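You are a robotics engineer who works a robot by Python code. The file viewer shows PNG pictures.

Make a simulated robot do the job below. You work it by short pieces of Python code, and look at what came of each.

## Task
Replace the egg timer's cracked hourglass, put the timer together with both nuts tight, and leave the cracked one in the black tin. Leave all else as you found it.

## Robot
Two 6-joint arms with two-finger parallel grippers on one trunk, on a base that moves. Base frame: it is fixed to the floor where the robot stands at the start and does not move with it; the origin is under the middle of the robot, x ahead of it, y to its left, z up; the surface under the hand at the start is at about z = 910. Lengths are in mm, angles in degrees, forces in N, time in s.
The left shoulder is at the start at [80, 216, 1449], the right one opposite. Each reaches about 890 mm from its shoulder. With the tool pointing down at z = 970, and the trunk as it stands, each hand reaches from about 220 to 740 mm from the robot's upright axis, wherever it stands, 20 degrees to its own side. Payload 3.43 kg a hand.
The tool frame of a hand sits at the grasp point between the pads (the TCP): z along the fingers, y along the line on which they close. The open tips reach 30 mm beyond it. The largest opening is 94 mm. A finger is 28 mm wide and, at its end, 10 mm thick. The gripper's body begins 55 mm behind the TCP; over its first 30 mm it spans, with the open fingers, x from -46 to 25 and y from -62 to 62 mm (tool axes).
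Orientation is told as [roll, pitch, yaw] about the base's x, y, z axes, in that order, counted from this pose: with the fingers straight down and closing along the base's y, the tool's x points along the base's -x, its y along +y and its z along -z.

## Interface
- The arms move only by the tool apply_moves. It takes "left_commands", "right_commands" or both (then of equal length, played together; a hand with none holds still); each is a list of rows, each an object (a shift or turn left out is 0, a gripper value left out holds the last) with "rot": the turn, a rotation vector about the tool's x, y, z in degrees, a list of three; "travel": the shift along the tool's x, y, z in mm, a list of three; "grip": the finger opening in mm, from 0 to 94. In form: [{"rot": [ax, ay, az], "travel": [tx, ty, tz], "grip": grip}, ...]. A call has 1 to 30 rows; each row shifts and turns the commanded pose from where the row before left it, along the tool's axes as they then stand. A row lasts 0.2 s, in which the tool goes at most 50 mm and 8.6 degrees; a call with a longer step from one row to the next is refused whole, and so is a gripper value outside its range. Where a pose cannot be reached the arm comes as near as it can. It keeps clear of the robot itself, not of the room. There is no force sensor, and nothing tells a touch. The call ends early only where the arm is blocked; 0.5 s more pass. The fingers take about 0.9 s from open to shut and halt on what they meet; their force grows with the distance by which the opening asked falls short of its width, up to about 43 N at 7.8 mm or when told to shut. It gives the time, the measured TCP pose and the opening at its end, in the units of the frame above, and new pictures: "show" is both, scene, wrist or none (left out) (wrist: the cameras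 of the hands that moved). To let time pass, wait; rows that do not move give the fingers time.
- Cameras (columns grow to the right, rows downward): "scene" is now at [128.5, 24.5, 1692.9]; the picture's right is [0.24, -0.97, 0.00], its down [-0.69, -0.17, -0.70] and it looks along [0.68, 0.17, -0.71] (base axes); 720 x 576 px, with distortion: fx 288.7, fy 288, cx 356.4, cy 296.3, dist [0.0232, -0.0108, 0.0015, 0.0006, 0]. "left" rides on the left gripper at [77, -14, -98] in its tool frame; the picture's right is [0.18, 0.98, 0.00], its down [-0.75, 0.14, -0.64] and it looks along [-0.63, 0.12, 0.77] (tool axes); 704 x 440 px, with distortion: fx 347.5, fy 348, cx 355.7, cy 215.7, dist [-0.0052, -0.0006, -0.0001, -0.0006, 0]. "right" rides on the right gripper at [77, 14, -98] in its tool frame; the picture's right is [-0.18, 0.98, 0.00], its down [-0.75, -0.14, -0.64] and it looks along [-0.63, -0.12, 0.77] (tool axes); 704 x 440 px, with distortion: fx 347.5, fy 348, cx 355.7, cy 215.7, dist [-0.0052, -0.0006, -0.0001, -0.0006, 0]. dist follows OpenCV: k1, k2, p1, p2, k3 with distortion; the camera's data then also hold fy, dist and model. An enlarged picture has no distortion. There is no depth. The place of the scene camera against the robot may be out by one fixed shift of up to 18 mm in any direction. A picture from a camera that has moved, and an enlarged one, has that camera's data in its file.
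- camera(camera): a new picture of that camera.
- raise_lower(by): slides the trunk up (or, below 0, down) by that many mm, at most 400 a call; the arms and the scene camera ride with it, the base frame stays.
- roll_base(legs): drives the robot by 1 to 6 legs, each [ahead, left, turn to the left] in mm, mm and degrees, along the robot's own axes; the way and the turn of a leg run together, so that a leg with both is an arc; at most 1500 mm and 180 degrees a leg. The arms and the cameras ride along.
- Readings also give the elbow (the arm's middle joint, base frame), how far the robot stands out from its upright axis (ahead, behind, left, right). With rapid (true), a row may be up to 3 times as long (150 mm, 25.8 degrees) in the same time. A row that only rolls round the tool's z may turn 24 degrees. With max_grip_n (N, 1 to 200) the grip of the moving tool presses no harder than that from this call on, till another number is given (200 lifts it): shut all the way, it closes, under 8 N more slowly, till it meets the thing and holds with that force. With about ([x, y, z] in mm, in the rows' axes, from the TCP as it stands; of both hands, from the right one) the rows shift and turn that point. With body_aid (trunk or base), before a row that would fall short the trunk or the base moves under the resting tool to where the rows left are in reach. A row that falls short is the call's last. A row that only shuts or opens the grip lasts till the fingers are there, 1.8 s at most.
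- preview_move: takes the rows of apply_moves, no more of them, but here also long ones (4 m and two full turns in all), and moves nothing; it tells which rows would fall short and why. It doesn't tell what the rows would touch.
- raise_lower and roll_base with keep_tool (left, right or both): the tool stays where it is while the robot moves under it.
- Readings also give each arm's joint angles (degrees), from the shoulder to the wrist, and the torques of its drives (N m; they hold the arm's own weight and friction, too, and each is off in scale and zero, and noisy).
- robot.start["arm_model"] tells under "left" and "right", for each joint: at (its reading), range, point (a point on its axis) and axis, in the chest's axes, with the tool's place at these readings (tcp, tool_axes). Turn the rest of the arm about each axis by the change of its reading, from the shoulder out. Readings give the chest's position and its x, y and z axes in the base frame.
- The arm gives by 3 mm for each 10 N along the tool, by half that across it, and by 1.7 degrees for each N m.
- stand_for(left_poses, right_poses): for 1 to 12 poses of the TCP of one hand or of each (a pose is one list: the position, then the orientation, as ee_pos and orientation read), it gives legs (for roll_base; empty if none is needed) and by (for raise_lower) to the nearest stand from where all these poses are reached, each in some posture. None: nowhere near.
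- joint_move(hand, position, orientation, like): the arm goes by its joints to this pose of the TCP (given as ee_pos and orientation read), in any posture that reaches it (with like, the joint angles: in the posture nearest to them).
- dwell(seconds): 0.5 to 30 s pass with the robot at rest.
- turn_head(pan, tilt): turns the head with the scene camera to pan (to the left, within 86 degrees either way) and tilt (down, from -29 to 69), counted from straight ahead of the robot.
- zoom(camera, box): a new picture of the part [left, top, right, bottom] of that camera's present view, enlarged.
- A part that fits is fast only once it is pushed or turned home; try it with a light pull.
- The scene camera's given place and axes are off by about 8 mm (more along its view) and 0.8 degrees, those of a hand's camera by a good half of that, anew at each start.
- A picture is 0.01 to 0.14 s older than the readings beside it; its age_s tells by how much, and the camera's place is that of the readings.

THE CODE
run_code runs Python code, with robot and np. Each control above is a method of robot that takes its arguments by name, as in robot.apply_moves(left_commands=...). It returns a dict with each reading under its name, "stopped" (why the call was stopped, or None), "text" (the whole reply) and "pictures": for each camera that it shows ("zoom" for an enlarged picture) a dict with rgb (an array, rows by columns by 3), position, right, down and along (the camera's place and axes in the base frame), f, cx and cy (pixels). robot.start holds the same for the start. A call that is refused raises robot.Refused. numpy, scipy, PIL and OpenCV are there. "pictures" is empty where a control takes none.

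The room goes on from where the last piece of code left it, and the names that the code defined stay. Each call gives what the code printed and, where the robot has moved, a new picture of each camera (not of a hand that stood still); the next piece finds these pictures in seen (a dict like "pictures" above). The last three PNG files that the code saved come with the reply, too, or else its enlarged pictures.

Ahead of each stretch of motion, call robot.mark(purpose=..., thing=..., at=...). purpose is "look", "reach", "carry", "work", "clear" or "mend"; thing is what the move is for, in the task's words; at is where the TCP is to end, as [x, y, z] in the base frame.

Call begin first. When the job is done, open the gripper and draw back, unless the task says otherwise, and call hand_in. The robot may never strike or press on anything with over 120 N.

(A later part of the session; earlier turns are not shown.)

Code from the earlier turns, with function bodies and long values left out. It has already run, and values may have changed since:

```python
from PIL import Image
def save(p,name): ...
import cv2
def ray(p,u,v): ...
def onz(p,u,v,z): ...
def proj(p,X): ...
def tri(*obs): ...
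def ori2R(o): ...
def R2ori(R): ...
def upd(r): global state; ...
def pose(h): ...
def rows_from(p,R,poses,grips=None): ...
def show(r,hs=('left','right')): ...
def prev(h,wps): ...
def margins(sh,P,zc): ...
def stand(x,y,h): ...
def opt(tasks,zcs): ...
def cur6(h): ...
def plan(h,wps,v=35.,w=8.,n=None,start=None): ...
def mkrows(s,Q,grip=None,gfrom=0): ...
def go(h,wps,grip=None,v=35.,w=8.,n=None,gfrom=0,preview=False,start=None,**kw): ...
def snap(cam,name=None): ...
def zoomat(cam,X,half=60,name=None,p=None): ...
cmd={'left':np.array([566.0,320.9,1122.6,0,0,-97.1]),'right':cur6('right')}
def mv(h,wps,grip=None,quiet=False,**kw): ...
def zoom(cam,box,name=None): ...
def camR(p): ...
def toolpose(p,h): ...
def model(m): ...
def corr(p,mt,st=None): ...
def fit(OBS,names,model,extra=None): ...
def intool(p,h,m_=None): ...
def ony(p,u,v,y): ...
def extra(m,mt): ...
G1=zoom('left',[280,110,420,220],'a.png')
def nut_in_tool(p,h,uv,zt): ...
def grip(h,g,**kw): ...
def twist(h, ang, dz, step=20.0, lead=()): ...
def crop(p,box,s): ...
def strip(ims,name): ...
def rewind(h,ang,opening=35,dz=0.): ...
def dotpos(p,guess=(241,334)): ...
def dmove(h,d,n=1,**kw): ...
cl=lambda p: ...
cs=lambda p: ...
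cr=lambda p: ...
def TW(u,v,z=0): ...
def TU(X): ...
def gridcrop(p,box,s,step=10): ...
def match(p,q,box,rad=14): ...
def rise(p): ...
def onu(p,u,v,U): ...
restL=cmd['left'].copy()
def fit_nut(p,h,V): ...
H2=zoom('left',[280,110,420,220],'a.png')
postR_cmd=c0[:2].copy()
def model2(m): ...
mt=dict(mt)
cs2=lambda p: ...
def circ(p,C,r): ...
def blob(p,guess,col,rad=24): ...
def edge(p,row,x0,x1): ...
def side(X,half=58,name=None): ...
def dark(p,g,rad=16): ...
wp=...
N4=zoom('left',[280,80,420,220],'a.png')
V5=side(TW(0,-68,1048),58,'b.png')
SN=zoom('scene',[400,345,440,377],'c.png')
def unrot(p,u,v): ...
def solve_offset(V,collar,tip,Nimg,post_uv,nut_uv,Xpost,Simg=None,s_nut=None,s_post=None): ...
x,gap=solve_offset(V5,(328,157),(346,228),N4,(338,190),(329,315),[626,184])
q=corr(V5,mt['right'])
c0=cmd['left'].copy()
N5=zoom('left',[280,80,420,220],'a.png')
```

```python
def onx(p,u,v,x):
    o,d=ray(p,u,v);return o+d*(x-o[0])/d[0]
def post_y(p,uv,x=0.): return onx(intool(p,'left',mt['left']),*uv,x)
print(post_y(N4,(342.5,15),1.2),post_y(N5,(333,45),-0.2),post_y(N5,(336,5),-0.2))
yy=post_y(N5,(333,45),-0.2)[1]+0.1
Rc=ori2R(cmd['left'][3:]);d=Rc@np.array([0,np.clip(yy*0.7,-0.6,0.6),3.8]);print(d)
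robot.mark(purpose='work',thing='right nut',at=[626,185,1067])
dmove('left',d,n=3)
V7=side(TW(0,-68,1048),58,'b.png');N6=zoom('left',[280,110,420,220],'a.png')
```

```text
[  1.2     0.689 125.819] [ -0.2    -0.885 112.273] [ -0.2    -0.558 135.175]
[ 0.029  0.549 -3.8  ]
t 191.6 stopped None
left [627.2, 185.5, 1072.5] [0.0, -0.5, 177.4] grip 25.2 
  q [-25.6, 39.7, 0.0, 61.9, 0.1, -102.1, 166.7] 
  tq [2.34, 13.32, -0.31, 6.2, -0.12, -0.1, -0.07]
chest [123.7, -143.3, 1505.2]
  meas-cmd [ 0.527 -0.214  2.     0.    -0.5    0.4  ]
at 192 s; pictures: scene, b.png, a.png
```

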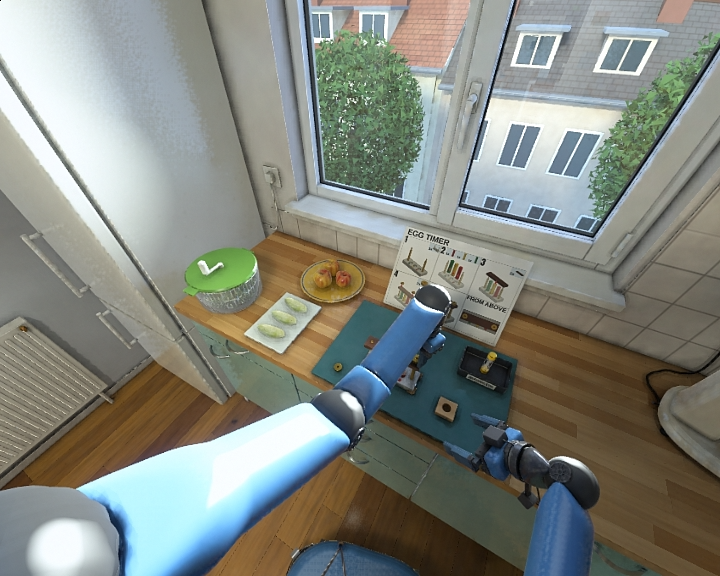

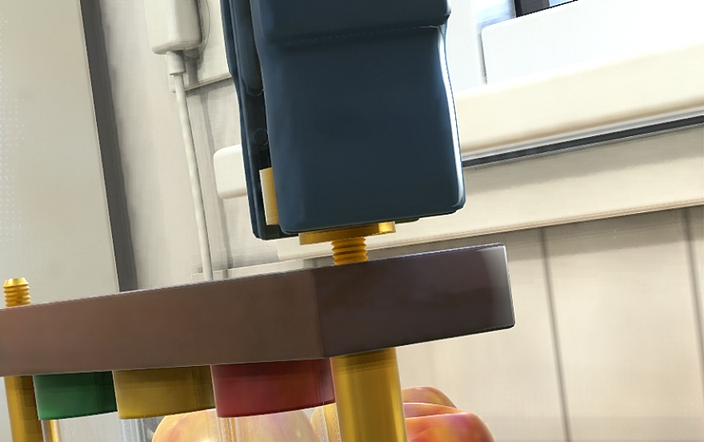

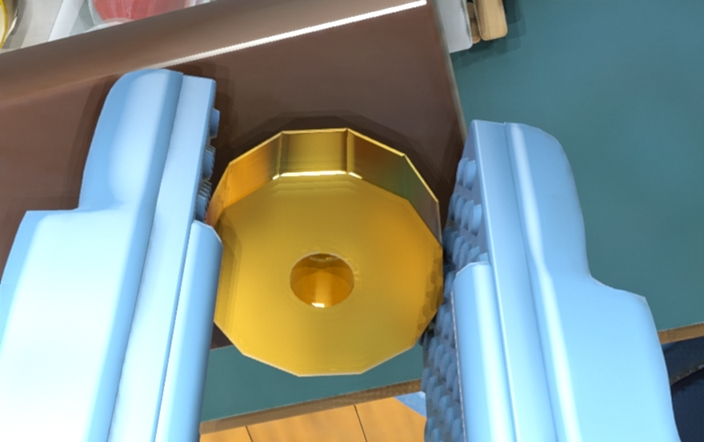

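```python
twist('left',-60,0,step=12)
twist('left',-275,-0.9,step=21)
V8=side(TW(0,-68,1048),58,'b.png');N7=zoom('left',[280,110,420,220],'a.png')
def sidecrop(p,box=(270,190,430,300),s=4):
    im=Image.fromarray(p['rgb']).rotate(180).crop(box);return im.resize((im.width*s,im.height*s),Image.BICUBIC)
strip([sidecrop(p) for p in (V7,V8)],'c.png')
```

```text
t 193.1 stopped None
left [626.1, 184.9, 1072.9] [0.2, -0.1, 117.6] grip 25.2 
  q [-25.7, 39.4, 0.0, 62.4, 0.1, -102.0, 107.0] 
  tq [3.32, 13.67, -0.44, 6.35, -0.31, 0.14, -0.1]
chest [124.2, -143.6, 1504.7]
  meas-cmd [-0.573 -0.814  2.4    0.2   -0.1    0.6  ]
t 196.6 stopped None
left [626.7, 186.0, 1071.1] [-0.2, 0.0, -157.4] grip 25.2 
  q [-25.7, 39.6, 0.0, 62.0, -0.2, -101.7, -168.1] 
  tq [0.31, 12.71, -0.52, 5.86, 0.41, -0.17, -0.05]
chest [123.8, -142.3, 1504.7]
  meas-cmd [ 0.027  0.286  1.5   -0.2    0.     0.6  ]
at 197 s; pictures: scene, left, b.png, a.png, c.png
```

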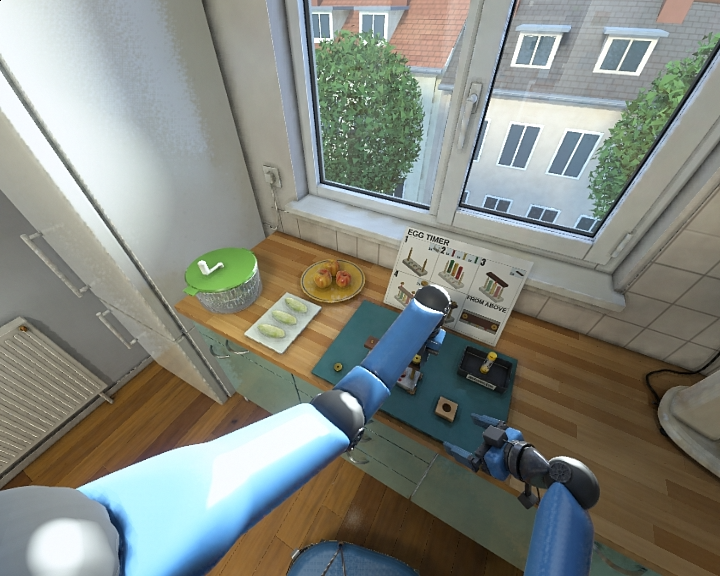

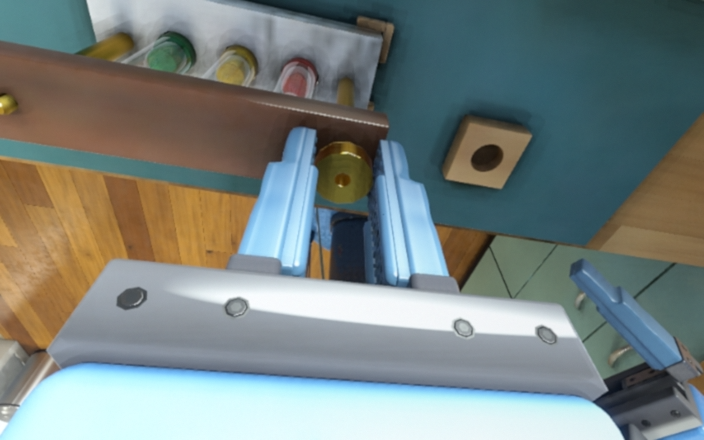

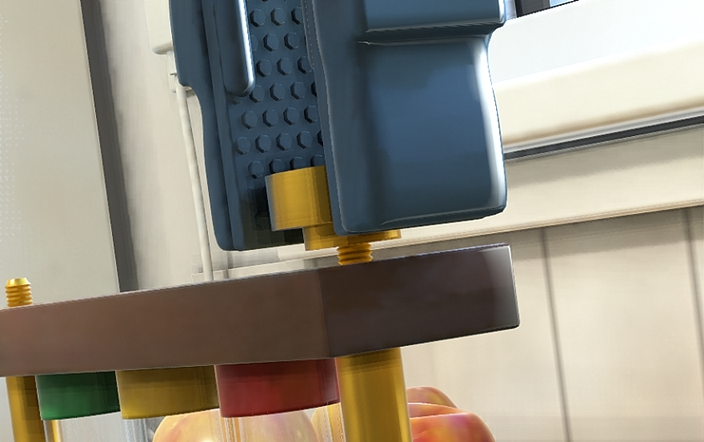

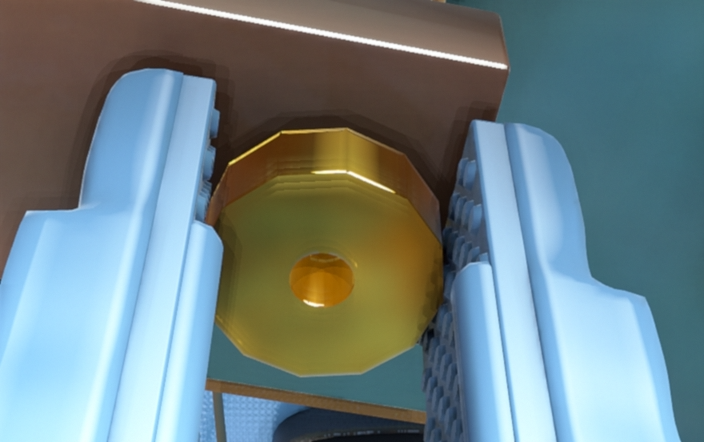

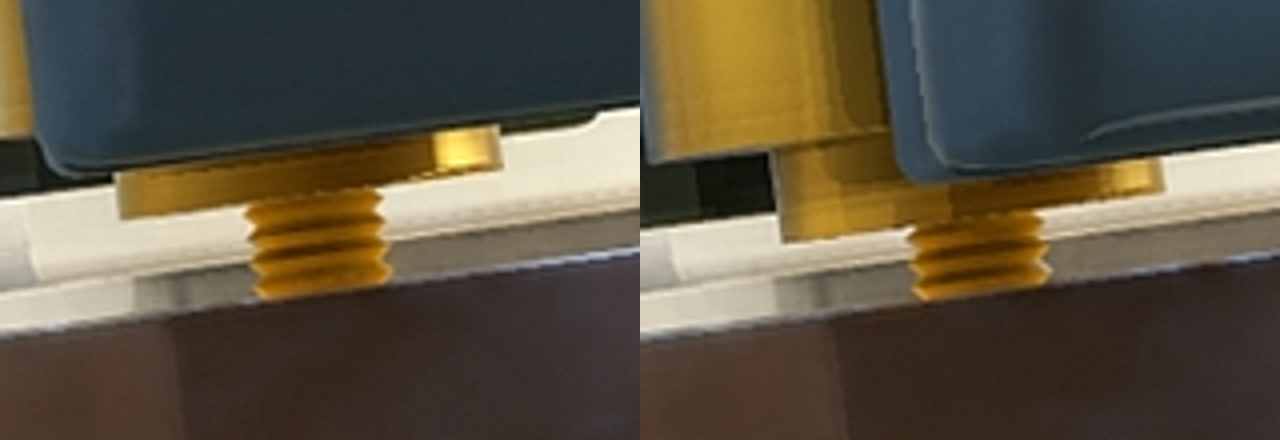

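```python
Hs=[];Vs=[]
for i in range(2):
    rewind('left',335)
    Hs.append(zoom('left',[280,110,420,220]))
    grip('left',0,max_grip_n=30)
    r=twist('left',-335,-0.8,step=22.8)
    Hs.append(zoom('left',[280,110,420,220]));Vs.append(side(TW(0,-68,1048),58))
    if r['stopped'] or r['left_grip_width']<20: break
o=Image.new('RGB',(704*2,442*2))
for i,p in enumerate(Hs): o.paste(Image.fromarray(p['rgb']),(704*(i%2),442*(i//2)))
o.save('a.png');strip([sidecrop(p) for p in Vs],'c.png')
```

```text
t 200.6 stopped None
left [627.1, 185.9, 1070.9] [0.4, -0.1, 177.5] grip 35.0 
  q [-25.5, 39.5, 0.0, 61.9, 0.2, -101.7, 166.7] 
  tq [0.8, 15.55, -0.17, 7.09, 0.03, -0.04, 0.0]
chest [124.0, -142.4, 1504.7]
  meas-cmd [ 0.427  0.186  1.3    0.4   -0.1    0.5  ]
t 202.5 stopped None
left [627.2, 186.2, 1069.6] [0.4, -0.2, 177.6] grip 23.5 
  q [-25.6, 39.5, 0.0, 61.8, 0.2, -101.7, 166.8] 
  tq [0.81, 16.64, -0.4, 7.72, 0.04, 0.15, 0.02]
chest [124.1, -142.3, 1504.7]
t 206.1 stopped None
left [627.5, 185.8, 1069.0] [-0.1, -0.1, -157.5] grip 23.5 
  q [-25.6, 39.6, 0.0, 61.5, 0.0, -101.4, -168.3] 
  tq [1.18, 16.52, -0.1, 7.55, 0.05, 0.23, 0.02]
chest [124.0, -142.4, 1504.7]
  meas-cmd [ 0.827  0.086  0.2   -0.1   -0.1    0.5  ]
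t 210.4 stopped None
left [628.8, 187.2, 1069.0] [0.4, -0.2, 177.4] grip 35.3 
  q [-25.4, 39.7, 0.0, 61.4, 0.4, -101.3, 166.6] 
  tq [0.59, 15.27, -0.8, 7.03, 0.04, -0.02, -0.1]
chest [124.1, -142.4, 1504.7]
  meas-cmd [ 2.127  1.486  0.2    0.4   -0.2    0.4  ]
t 211.3 stopped None
left [627.6, 186.0, 1069.1] [0.3, -0.5, 177.5] grip 25.1 
  q [-25.5, 39.9, 0.0, 61.2, 0.2, -101.6, 166.7] 
  tq [1.97, 14.98, -0.1, 6.29, -0.33, -0.16, 0.09]
chest [124.3, -142.8, 1504.7]
t 215.1 stopped None
left [629.1, 186.9, 1068.8] [-0.3, -0.3, -157.5] grip 25.0 
  q [-25.7, 39.7, 0.0, 61.4, -0.2, -101.4, -168.3] 
  tq [1.95, 15.44, -0.24, 7.99, -0.13, -0.24, -0.11]
chest [124.3, -142.5, 1504.6]
  meas-cmd [ 2.427  1.186  0.8   -0.3   -0.3    0.5  ]
at 215 s; pictures: scene, a.png, c.png
```

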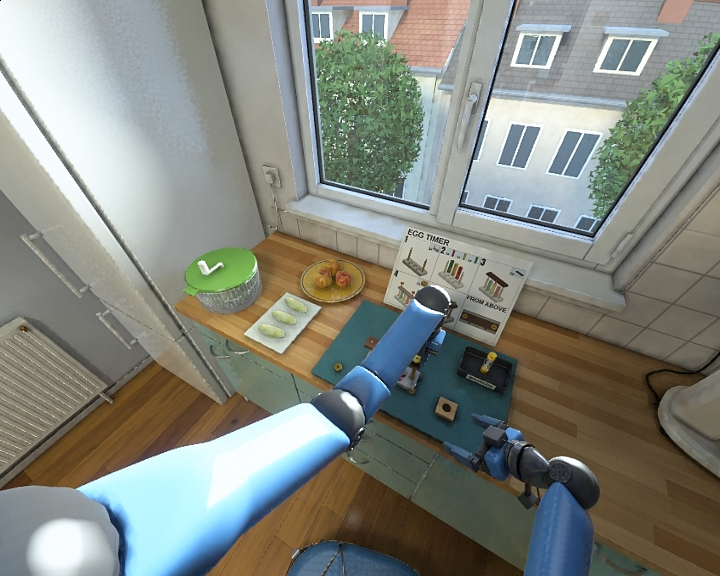

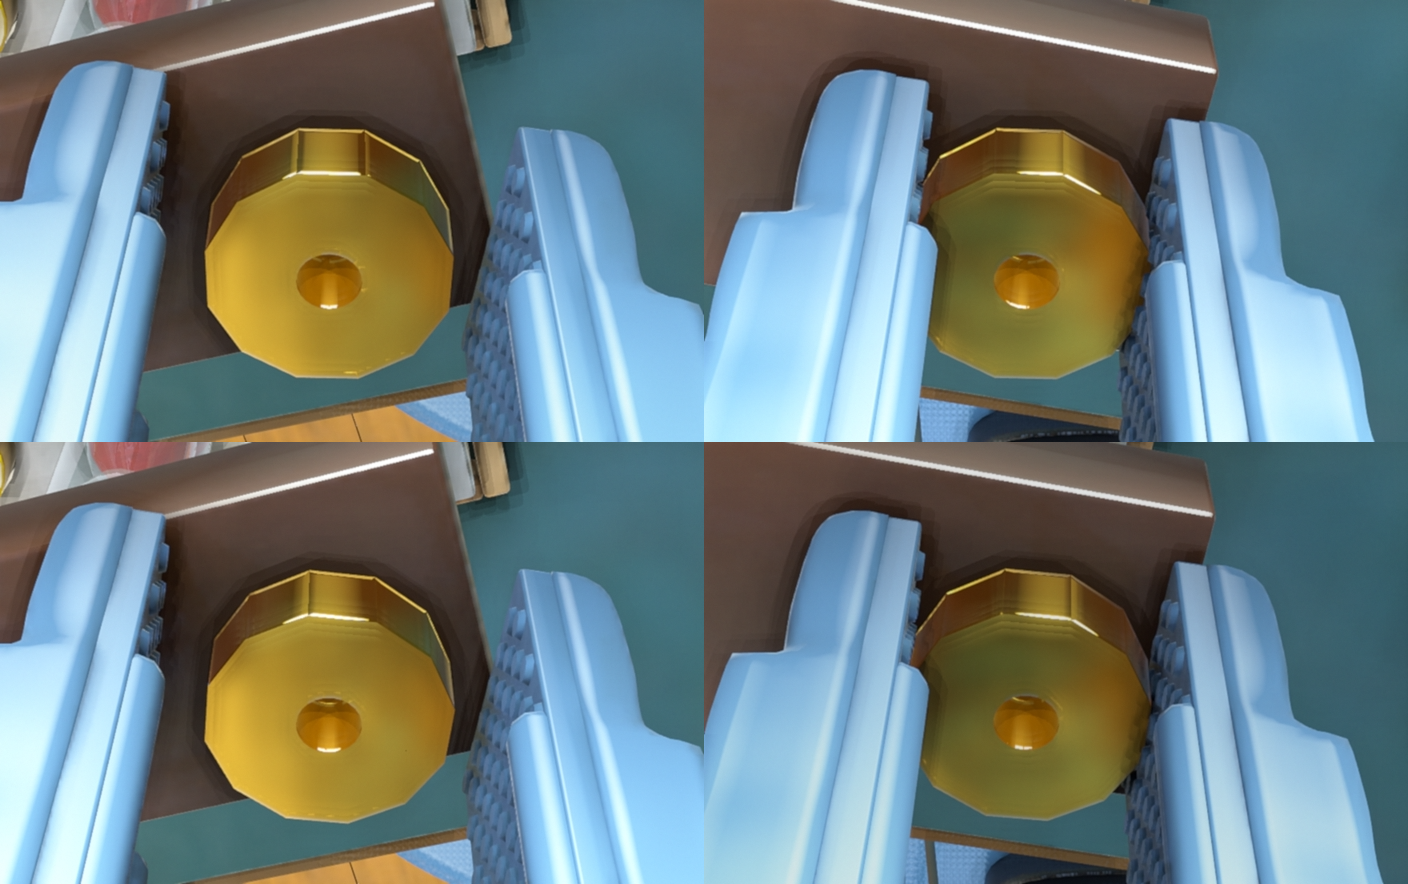

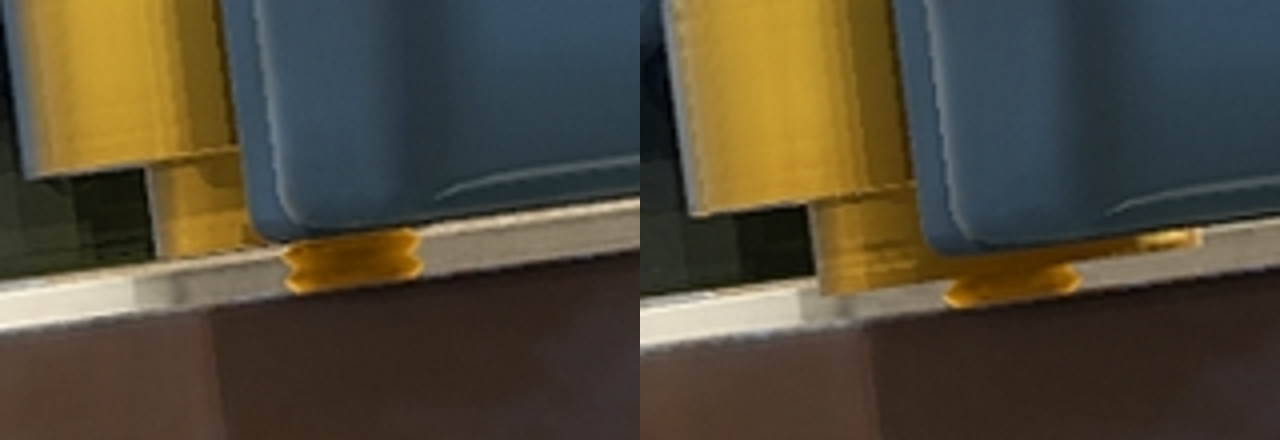

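```python
def rewind2(h,ang,dz=0.,dxy=(0,0),opening=35):
    n=int(np.ceil((abs(ang)-8)/23.7));sg=np.sign(ang)
    tr=ori2R(cmd[h][3:]).T@np.array([dxy[0],dxy[1],dz])
    rows=[{'grip':float(opening)},{'rot':[0,0,float(-sg*8)],'travel':[float(t) for t in tr]}]+[{'rot':[0,0,float(-(ang-sg*8)/n)]} for _ in range(n)]
    r=upd(robot.apply_moves(**{h+'_commands':rows}))
    if r['stopped']: print(r['text'])
    cmd[h][5]+=ang;cmd[h][:3]+=[dxy[0],dxy[1],dz];show(r,(h,));return r
rewind2('left',335,dz=0.8,dxy=(-0.2,-0.4))
Ha=zoom('left',[280,110,420,220])
grip('left',0,max_grip_n=30)
twist('left',-335,-0.9,step=22.8)
Hb=zoom('left',[280,110,420,220]);V9=side(TW(0,-68,1048),58)
strip([Image.fromarray(p['rgb']) for p in (Ha,Hb)],'a.png');sidecrop(V9).save('c.png')
```

```text
t 219.3 stopped None
left [625.8, 185.3, 1070.7] [0.0, -0.1, 177.5] grip 34.8 
  q [-25.7, 39.4, 0.0, 62.2, 0.0, -101.6, 166.7] 
  tq [0.24, 15.45, -0.24, 6.62, 0.11, -0.07, -0.04]
chest [124.1, -142.5, 1504.7]
t 220.9 stopped None
left [626.3, 185.4, 1070.2] [0.0, -0.3, 177.5] grip 23.2 
  q [-25.7, 39.6, 0.0, 61.7, 0.0, -101.5, 166.8] 
  tq [0.83, 16.42, -0.02, 7.69, 0.06, 0.13, 0.0]
chest [124.1, -142.3, 1504.6]
t 224.5 stopped None
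left [627.7, 185.1, 1068.7] [-0.2, -0.5, -157.6] grip 23.2 
  q [-25.7, 39.8, 0.0, 61.2, -0.1, -101.4, -168.3] 
  tq [0.9, 16.22, -0.28, 7.66, 0.05, 0.01, 0.05]
chest [124.2, -142.4, 1504.7]
  meas-cmd [ 1.227 -0.214  0.8   -0.2   -0.5    0.4  ]
at 225 s; pictures: scene, a.png, c.png
```

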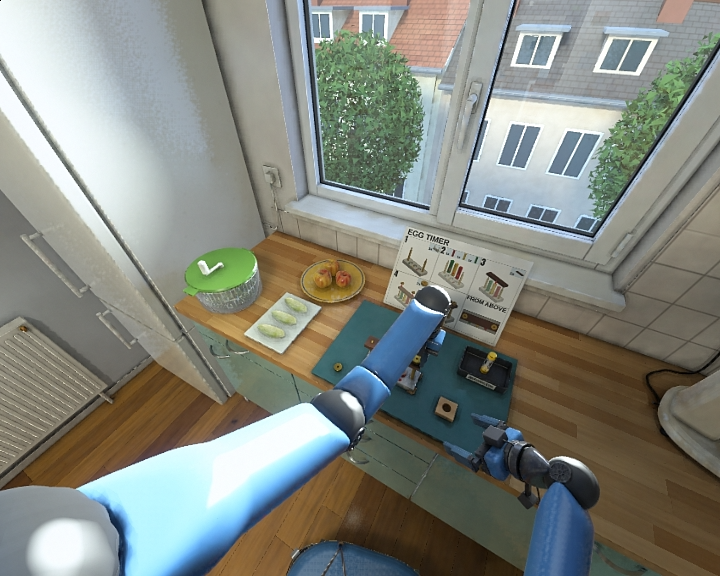

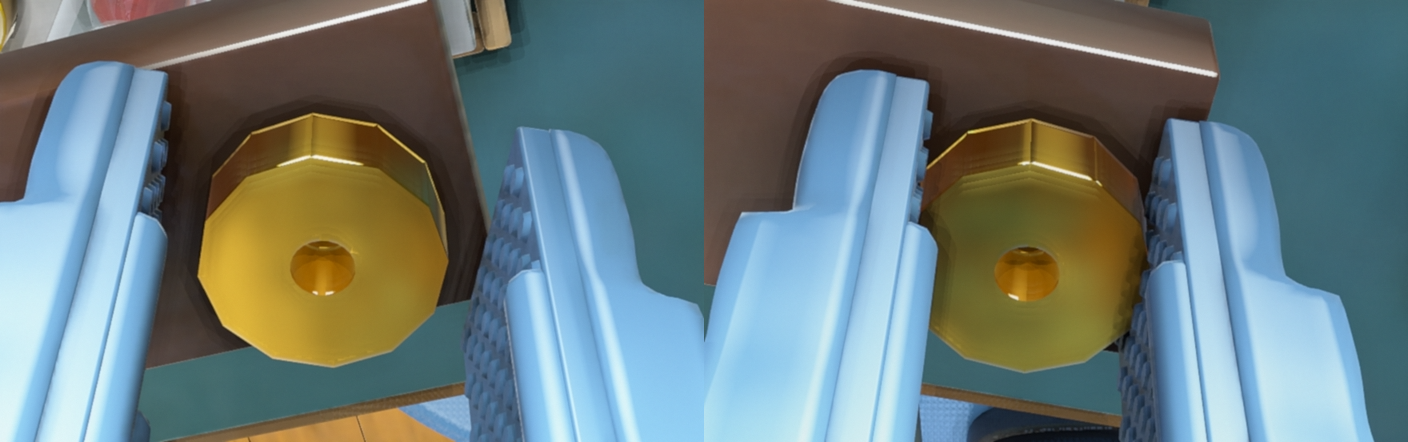

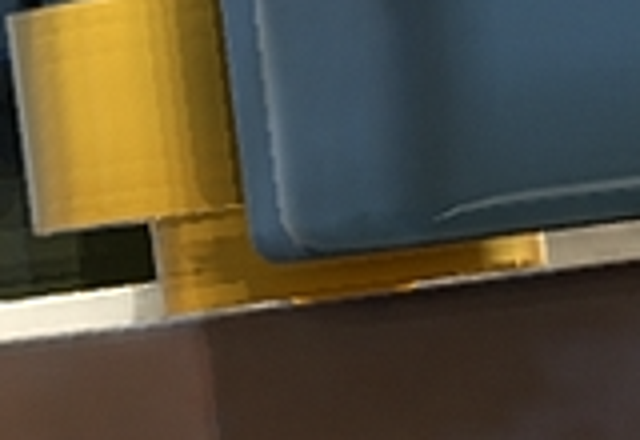

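```python
rewind2('left',335,dz=0.0)
grip('left',0,max_grip_n=200)
def nut_angle(p):
    # angle of the nut's corners in the tool frame, from the outline of its top face (far half)
    q=intool(p,'left',mt['left']);return q
Ts=[zoom('left',[280,110,420,220])]
def turnstep(ang,n,dz=0.):
    rows=[{'rot':[0,0,ang/n],'travel':[0,0,dz/n]} if abs(ang/n)<=8.5 else {'rot':[0,0,ang/n]} for _ in range(n)]
    r=upd(robot.apply_moves(left_commands=rows));cmd['left'][5]-=ang
    if abs(ang/n)<=8.5: cmd['left'][2]-=dz
    print('cmd yaw',cmd['left'][5],'lag',round(cur6('left')[5]-cmd['left'][5],1),'tq',r['left_joint torques'],'grip',r['left_grip_width'],r['stopped'])
    Ts.append(zoom('left',[280,110,420,220]));return r
r=turnstep(75,5)
for i in range(8):
    if abs(r['left_joint torques'][6])>0.25 or r['stopped']: break
    r=turnstep(15,2)
def sheet(ps,name,box=(170,60,490,400)):
    w,h=box[2]-box[0],box[3]-box[1];o=Image.new('RGB',(w*min(5,len(ps)),h*((len(ps)+4)//5)))
    for i,p in enumerate(ps): o.paste(Image.fromarray(p['rgb']).crop(box),(w*(i%5),h*(i//5)))
    o.save(name)
sheet(Ts,'a.png');V10=side(TW(0,-68,1048),58,'b.png');sidecrop(V10).save('c.png')
```

```text
t 228.6 stopped None
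left [627.3, 186.0, 1070.4] [0.3, -0.1, 177.3] grip 35.5 
  q [-25.6, 39.5, 0.0, 61.8, 0.2, -101.5, 166.6] 
  tq [0.71, 14.5, -0.51, 6.83, 0.06, 0.03, -0.01]
chest [124.1, -142.4, 1504.7]
t 229.4 stopped None
left [627.9, 185.4, 1069.1] [0.3, -0.1, 177.4] grip 24.6 
  q [-25.6, 39.6, 0.0, 61.5, 0.2, -101.3, 166.7] 
  tq [1.15, 15.1, -0.93, 7.17, 0.1, 0.05, 0.0]
chest [124.0, -142.5, 1504.7]
cmd yaw 102.0 lag 0.4 tq [2.27, 15.66, -0.26, 7.66, -0.28, 0.01, -0.03] grip 24.6 None
cmd yaw 87.0 lag 0.5 tq [1.55, 15.87, -0.32, 7.96, -0.13, 0.16, -0.09] grip 24.6 None
cmd yaw 72.0 lag 0.5 tq [1.71, 15.69, 0.24, 8.2, -0.21, 0.09, -0.16] grip 24.6 None
cmd yaw 57.0 lag 0.2 tq [0.93, 16.07, -0.49, 7.06, 0.09, 0.09, -0.04] grip 23.9 None
cmd yaw 42.0 lag 0.6 tq [-1.02, 13.13, -0.53, 5.35, 0.39, -0.16, -0.19] grip 23.3 None
cmd yaw 27.0 lag 1.5 tq [-1.17, 13.17, -0.02, 5.77, 0.33, -0.19, -0.55] grip 23.2 None
at 235 s; pictures: scene, left, a.png, b.png, c.png
```

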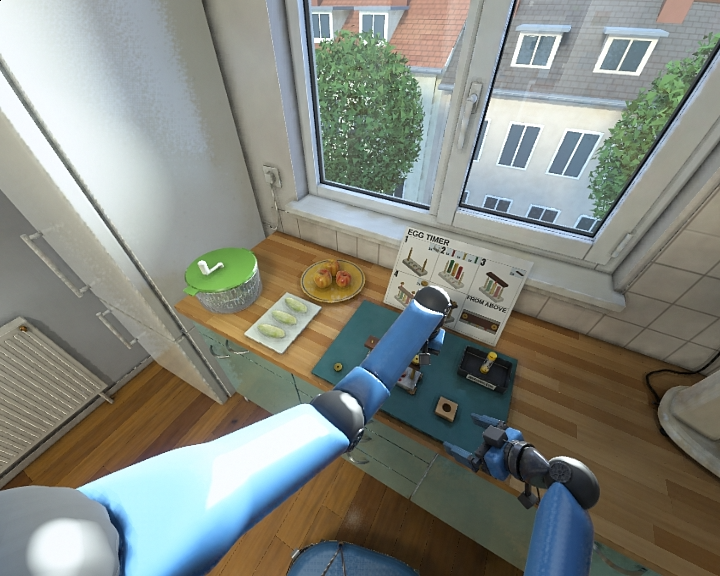

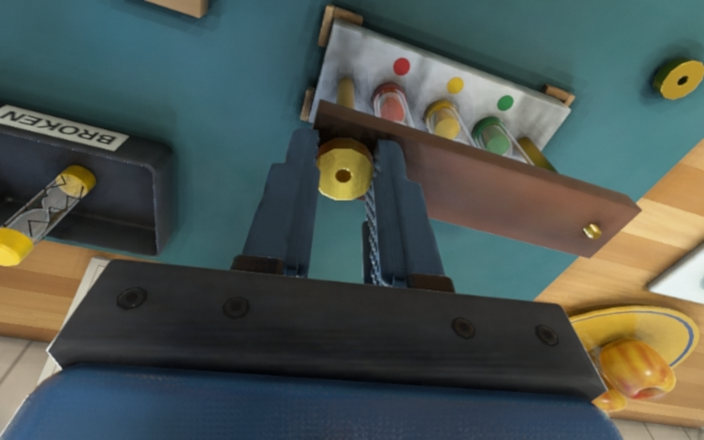

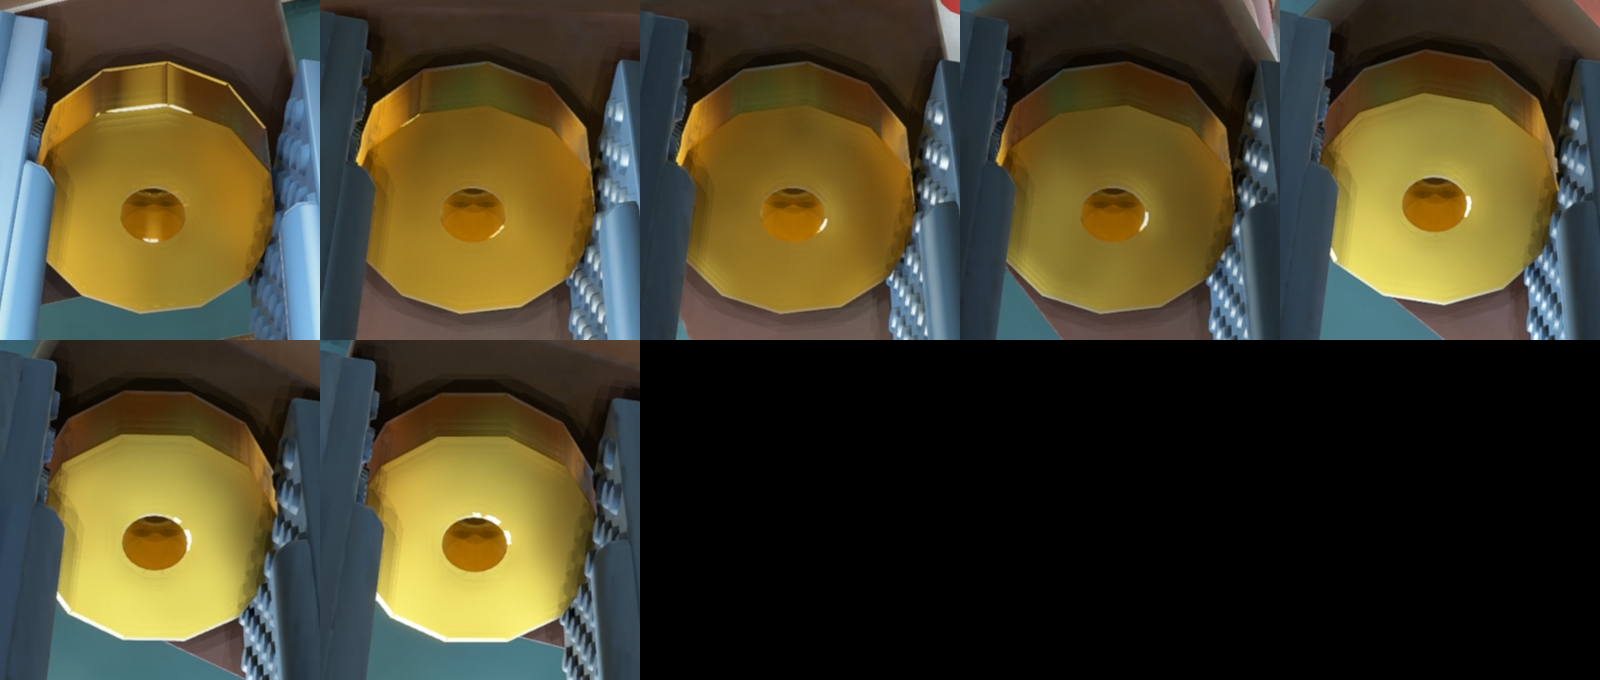

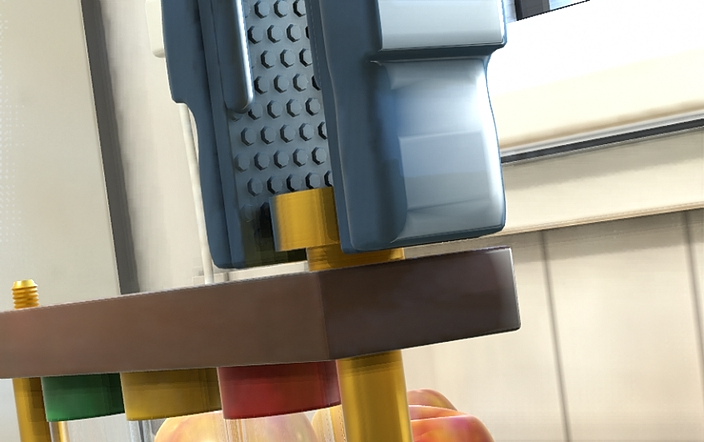

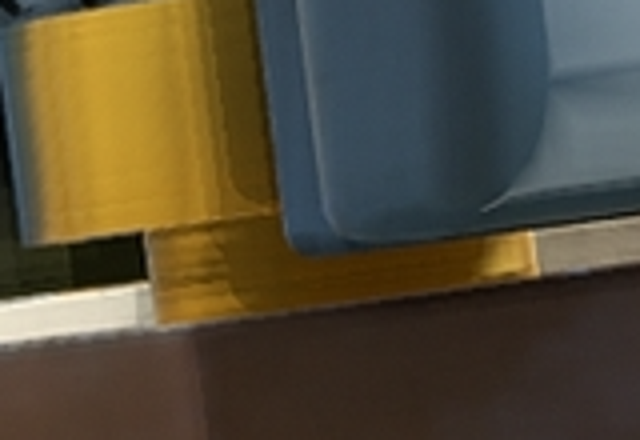

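```python
def nut_ang(p,ztop=19.5):
    # corner angle from the lower outline of the top face, by template fit on edges
    q=intool(p,'left',mt['left']);g=cv2.GaussianBlur(p['rgb'].astype(np.float32),(0,0),1.0)
    gx=cv2.Sobel(g,cv2.CV_32F,1,0);gy=cv2.Sobel(g,cv2.CV_32F,0,1);E=np.sqrt((gx**2+gy**2).sum(2))
    from scipy.ndimage import map_coordinates
    from scipy.optimize import minimize
    def pts(x):
        a=np.radians(x[3]+30*np.arange(13));V=np.c_[x[0]+13.05*np.cos(a),x[1]+13.05*np.sin(a)]
        t=np.linspace(0,1,12,endpoint=False)[:,None,None];P=(V[:-1]*(1-t)+V[1:]*t).reshape(-1,2)
        P=P[np.abs(P[:,1]-x[1])<9.5];return np.c_[P,np.full(len(P),x[2])]
    def f(x):
        uv=proj(q,pts(x));return -np.sqrt(map_coordinates(E,[uv[:,1],uv[:,0]],order=1)).mean()
    c=[(f([x0,0,z0,a0]),x0,z0,a0) for x0 in (-1,-.5,0,.5,1) for z0 in (17.5,18.5,19.5,20.5,21.5) for a0 in range(0,30,3)];c.sort()
    b=min((minimize(f,[x0,0,z0,a0],method='Nelder-Mead',options=dict(initial_simplex=np.array([x0,0,z0,a0])+np.r_[np.zeros((1,4)),np.diag([.2,.2,.4,1.5])])) for _,x0,z0,a0 in c[:4]),key=lambda s:s.fun)
    yaw=R2ori(toolpose(p,'left')[1])[2]
    return b.x,(yaw+180-b.x[3])%30
print('original R',nut_ang(H2),'original L',nut_ang(G1))
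for p in Ts: print(nut_ang(p))
for i in range(2):
    r=turnstep(6,1);print(nut_ang(Ts[-1]))
sheet(Ts[-3:],'a.png')
```

```text
original R (array([ 0.355,  0.499, 19.492, 26.903]), np.float64(25.452361821649895)) original L (array([ 0.732, -0.683, 20.555, 15.06 ]), np.float64(21.30051948252797))
(array([-0.706, -0.097, 19.621, -2.329]), np.float64(29.74758788814097))
(array([-0.526, -0.138, 19.404, -3.06 ]), np.float64(15.438885939067575))
(array([-0.385, -0.126, 19.213, -2.428]), np.float64(29.883606583307426))
(array([-0.39 , -0.148, 19.217, 27.313]), np.float64(15.132232900523007))
(array([ 0.821, -0.131, 19.334, 16.814]), np.float64(10.447134045740512))
(array([ 0.961, -0.121, 19.463,  7.234]), np.float64(5.178636735231805))
(array([ 0.992, -0.153, 19.097,  5.179]), np.float64(23.35361716928341))
cmd yaw 21.0 lag 1.4 tq [-0.25, 13.83, -0.57, 6.23, 0.25, -0.02, -0.66] grip 23.4 None
(array([ 0.694, -0.154, 19.362,  4.418]), np.float64(17.95551647483194))
cmd yaw 15.0 lag 1.1 tq [-0.23, 14.13, -0.45, 7.0, 0.13, 0.05, -0.56] grip 23.8 None
(array([ 1.503, -0.239, 18.773, -0.766]), np.float64(16.907441931065392))
at 236 s; pictures: scene, left, a.png
```

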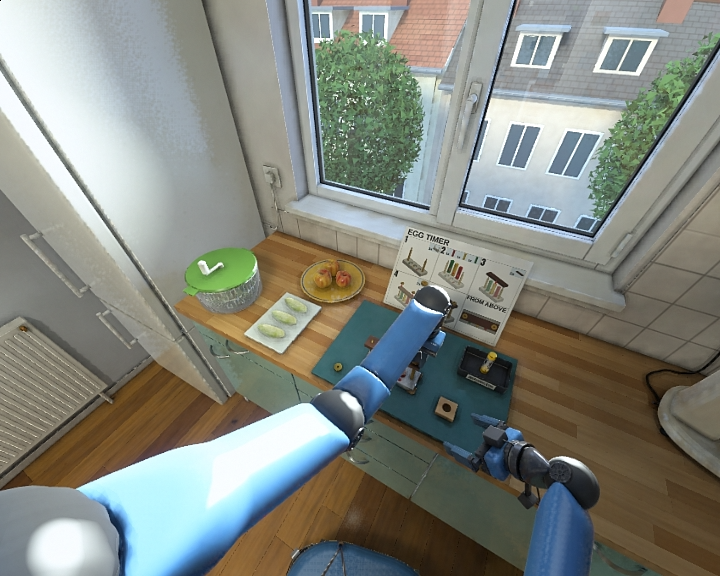

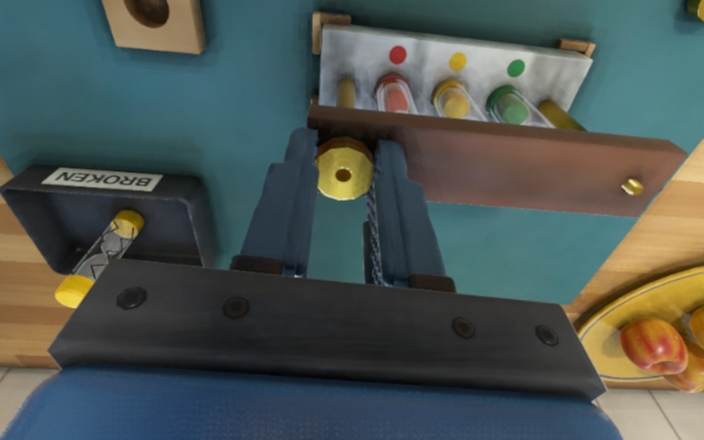

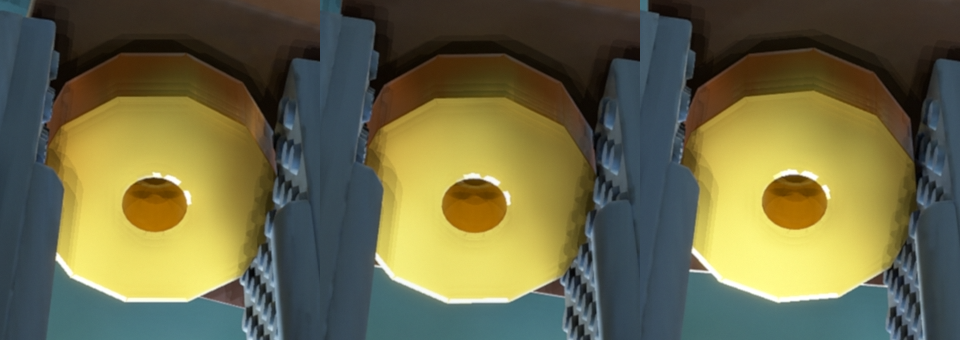

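```python
robot.mark(purpose='clear',thing='right nut',at=[626,185,1090])
grip('left',40)
RT=zoom('left',[280,110,420,220]);print(nut_ang(RT))
c0=cmd['left'].copy()
robot.mark(purpose='reach',thing='left nut',at=[float(x) for x in restL[:3]])
mv('left',[[c0[0]-2,c0[1]+3,1090,0,0,15],[560,255,1095,0,0,18],[500,345,1055,0,0,21],[restL[0],restL[1],1000,0,0,21],[restL[0],restL[1],975,0,0,21]],v=32)
M1=zoom('left',[280,80,420,190],'a.png');V11=side(TW(0,-20,1035),58,'b.png')
```

```text
t 236.8 stopped None
left [627.1, 186.0, 1068.2] [-0.1, 0.5, 15.6] grip 40.1 
  q [-25.6, 39.6, 0.0, 61.3, 0.1, -101.4, 4.9] 
  tq [0.31, 15.34, -0.35, 6.66, 0.05, -0.05, -0.04]
chest [124.5, -143.0, 1505.0]
(array([ 2.02 , -0.145, 18.261, 28.129]), np.float64(17.508756277963613))
t 239.3 stopped None
left [485.0, 363.5, 974.9] [-0.2, 0.3, 21.3] grip 40.1 
  q [-2.4, 26.1, 0.0, 67.8, 0.2, -94.3, -12.6] 
  tq [0.57, 12.04, -0.59, 6.78, 0.09, 0.02, 0.04]
chest [124.6, -142.8, 1505.1]
  meas-cmd [ 0.643  0.439 -0.1   -0.2    0.3    0.3  ]
at 239 s; pictures: scene, left, a.png, b.png
```

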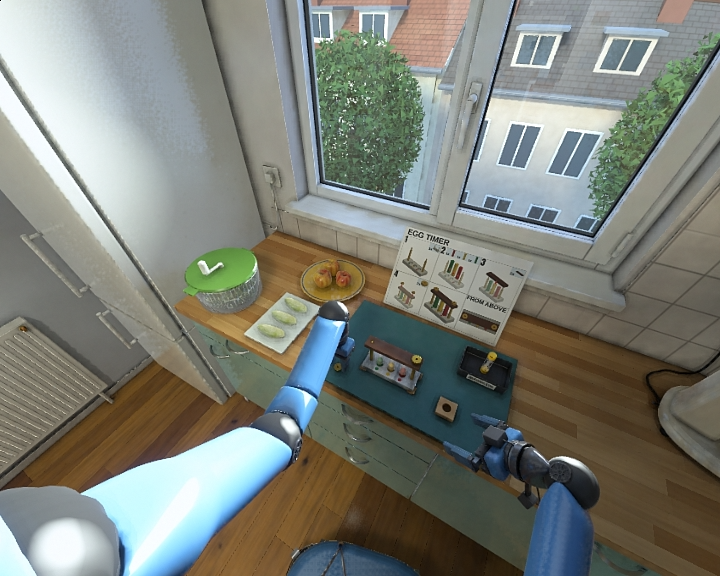

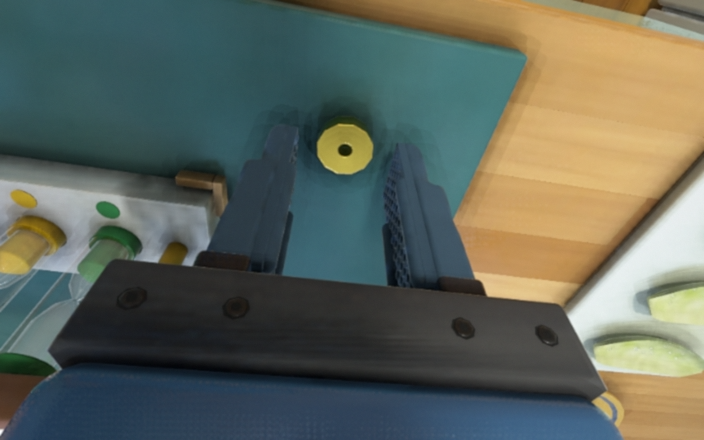

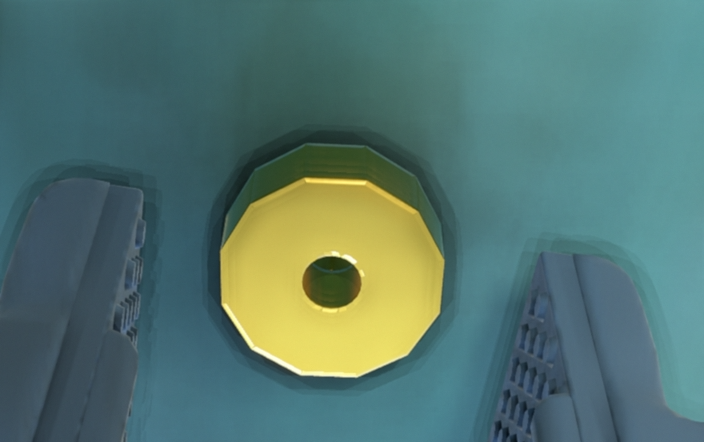

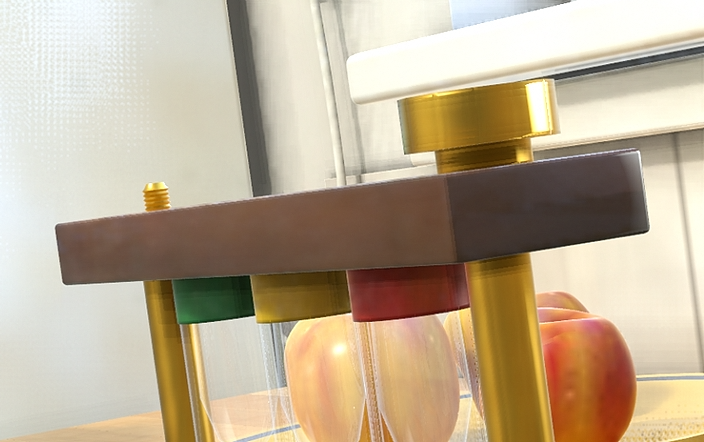

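```python
x,e=fit_nut(M1,'left',[(304,178),(366,181),(417,212),(443,260),(438,312),(408,355),(358,377),(303,375),(253,349),(222,304),(221,251),(249,204)]);print(x,e)
P=onz(intool(M1,'left',mt['left']),332,282,38.8);print(P)
Rc=ori2R(cmd['left'][3:]);c0=cmd['left'].copy();d=Rc@np.array([P[0],P[1],20.3])
mv('left',[[*(c0[:3]+d),0,0,21]],n=3)
grip('left',0,max_grip_n=20)
M2=zoom('left',[280,110,420,220],'a.png');print(nut_ang(M2))
```

```text
[ 1.444  0.345 39.738  7.592] 0.1396662888321969
[ 2.033  0.267 38.8  ]
t 240.4 stopped None
left [482.5, 362.4, 955.8] [-0.2, 0.2, 21.3] grip 40.1 
  q [-2.4, 25.8, 0.0, 64.7, 0.2, -90.8, -12.7] 
  tq [0.37, 12.43, -0.11, 6.91, 0.07, -0.14, 0.02]
chest [124.2, -142.9, 1505.1]
  meas-cmd [ 0.136 -0.182  1.1   -0.2    0.2    0.3  ]
t 242.0 stopped None
left [482.3, 361.9, 955.4] [-0.2, 0.3, 21.3] grip 23.3 
  q [-2.4, 25.8, 0.0, 64.6, 0.1, -90.8, -12.6] 
  tq [0.47, 12.4, -0.49, 6.57, 0.07, -0.02, 0.06]
chest [124.1, -143.1, 1505.1]
(array([-1.341, -0.16 , 18.361,  7.254]), np.float64(14.043838494555956))
at 242 s; pictures: scene, left, a.png
```

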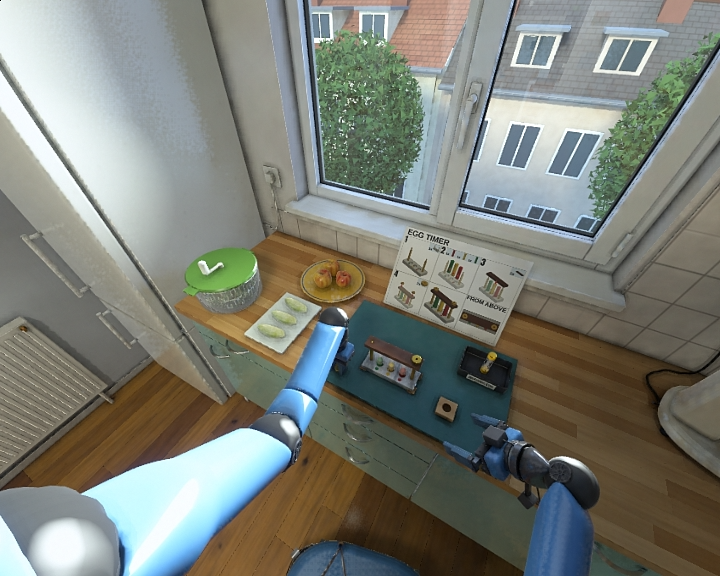

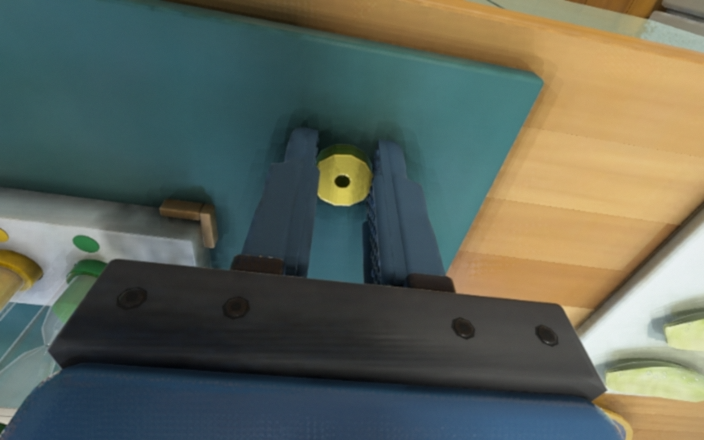

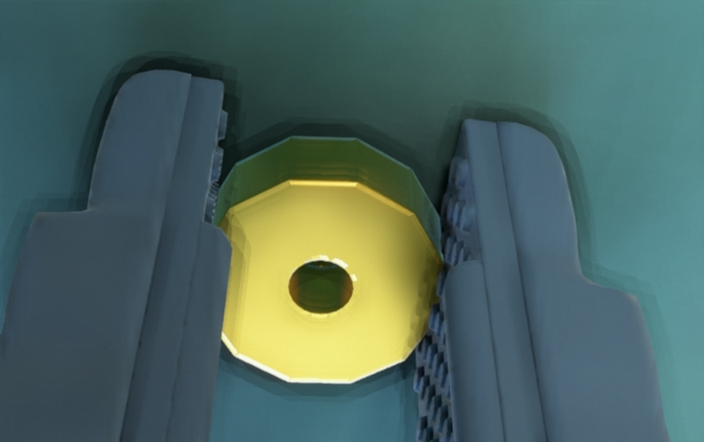

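```python
robot.mark(purpose='carry',thing='left nut',at=[579,311,1073])
c0=cmd['left'].copy()
wp=[[c0[0],c0[1],1000,0,0,28],[497,359,1058,0,0,70],[535,340,1090,0,0,122],[570,317,1092,0,0,170],[578.8,311.3,1086,0,0,190]]
mv('left',wp,w=8.3)
M4=zoom('left',[280,80,420,220],'a.png');V12=side(TW(0,68,1048),58,'b.png');M4w=zoom('left',[290,40,410,160],'c.png')
```

```text
t 246.6 stopped None
left [577.8, 312.5, 1085.9] [0.2, -0.5, -169.5] grip 23.3 
  q [-12.1, 38.3, 0.0, 67.0, 0.0, -105.7, 166.3] 
  tq [0.99, 14.27, -0.05, 7.08, 0.14, -0.01, 0.02]
chest [124.5, -143.0, 1505.1]
  meas-cmd [-1.   1.2 -0.1  0.2 -0.5  0.5]
at 247 s; pictures: scene, left, a.png, b.png, c.png
```

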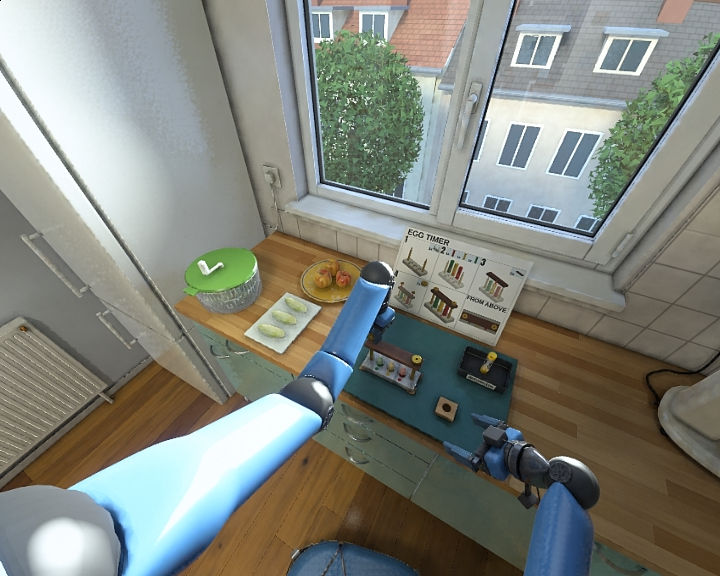

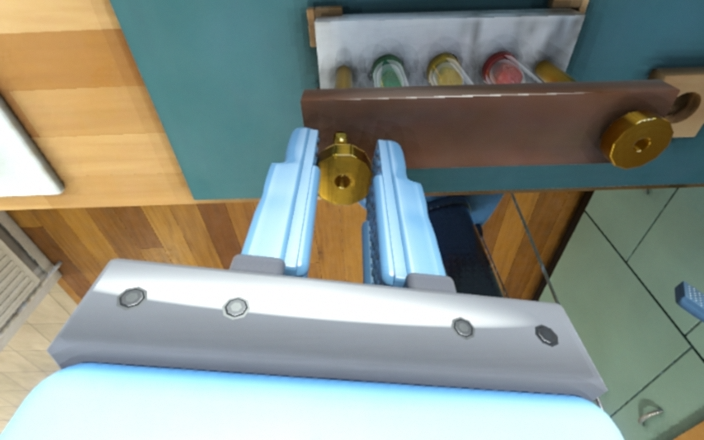

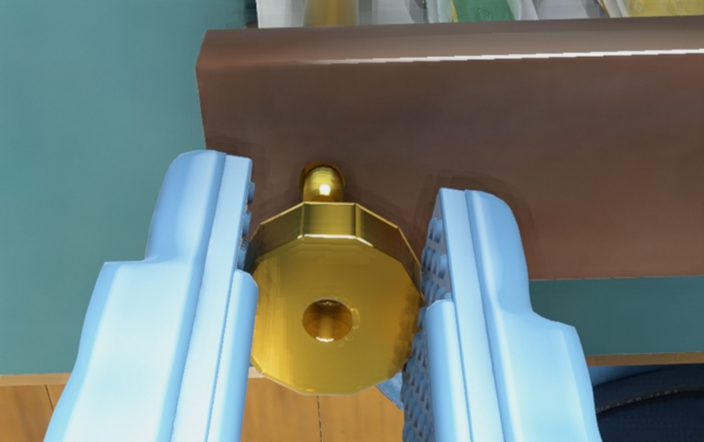

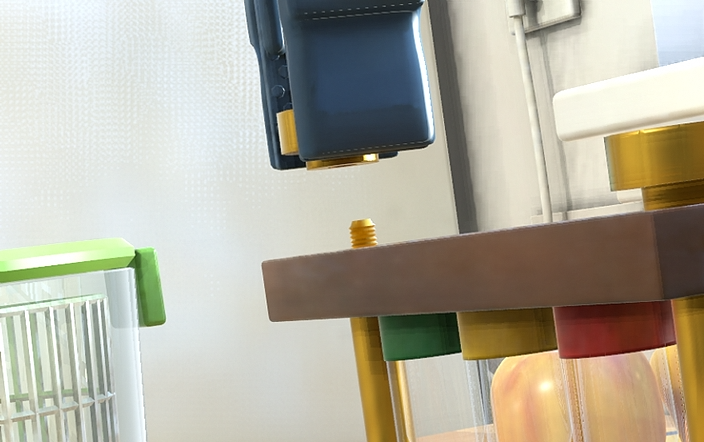

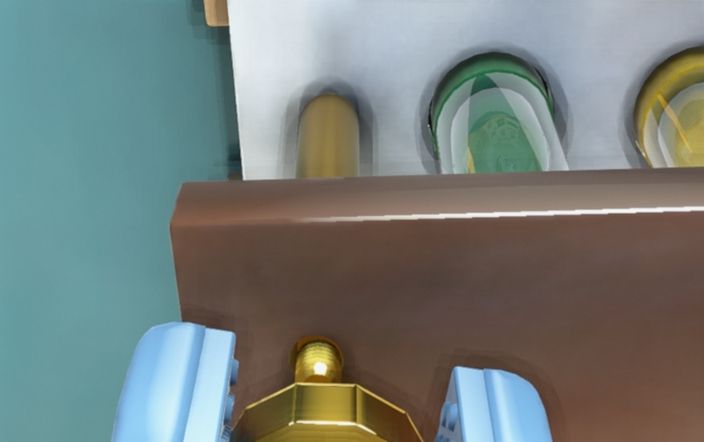

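```python
x,gap=solve_offset(V12,(343.5,163),(362,219),M4,(323.5,182),(327,321),[578,311])
c0=cmd['left'].copy()
mv('left',[[c0[0]+x[0],c0[1]+x[1],c0[2]-6,0,0,190],[c0[0]+x[0],c0[1]+x[1],c0[2]-gap+1.2,0,0,190]],n=4)
M5=zoom('left',[280,80,420,220],'a.png');V13=side(TW(0,68,1048),58);sidecrop(V13,(280,170,440,280)).save('b.png');M5w=zoom('left',[290,40,410,160],'c.png')
```

```text
side dir [ 0.999 -0.054] 2.347822917263891 gap 12.731367050002973 | hand dir [ 0.174 -0.985] -1.699809231084716 nut [-1.184 -0.217 18.   ] post [ 2.841 -1.917 48.731]
move [2.468 2.161]
t 247.6 stopped None
left [580.5, 313.0, 1074.2] [0.1, -0.5, -169.7] grip 23.3 
  q [-12.1, 38.6, 0.0, 64.4, 0.0, -103.4, 166.0] 
  tq [0.05, 14.95, -0.43, 7.25, 0.08, 0.03, -0.01]
chest [124.3, -142.9, 1505.1]
  meas-cmd [-0.768 -0.461 -0.269  0.1   -0.5    0.3  ]
at 248 s; pictures: scene, left, a.png, b.png, c.png
```

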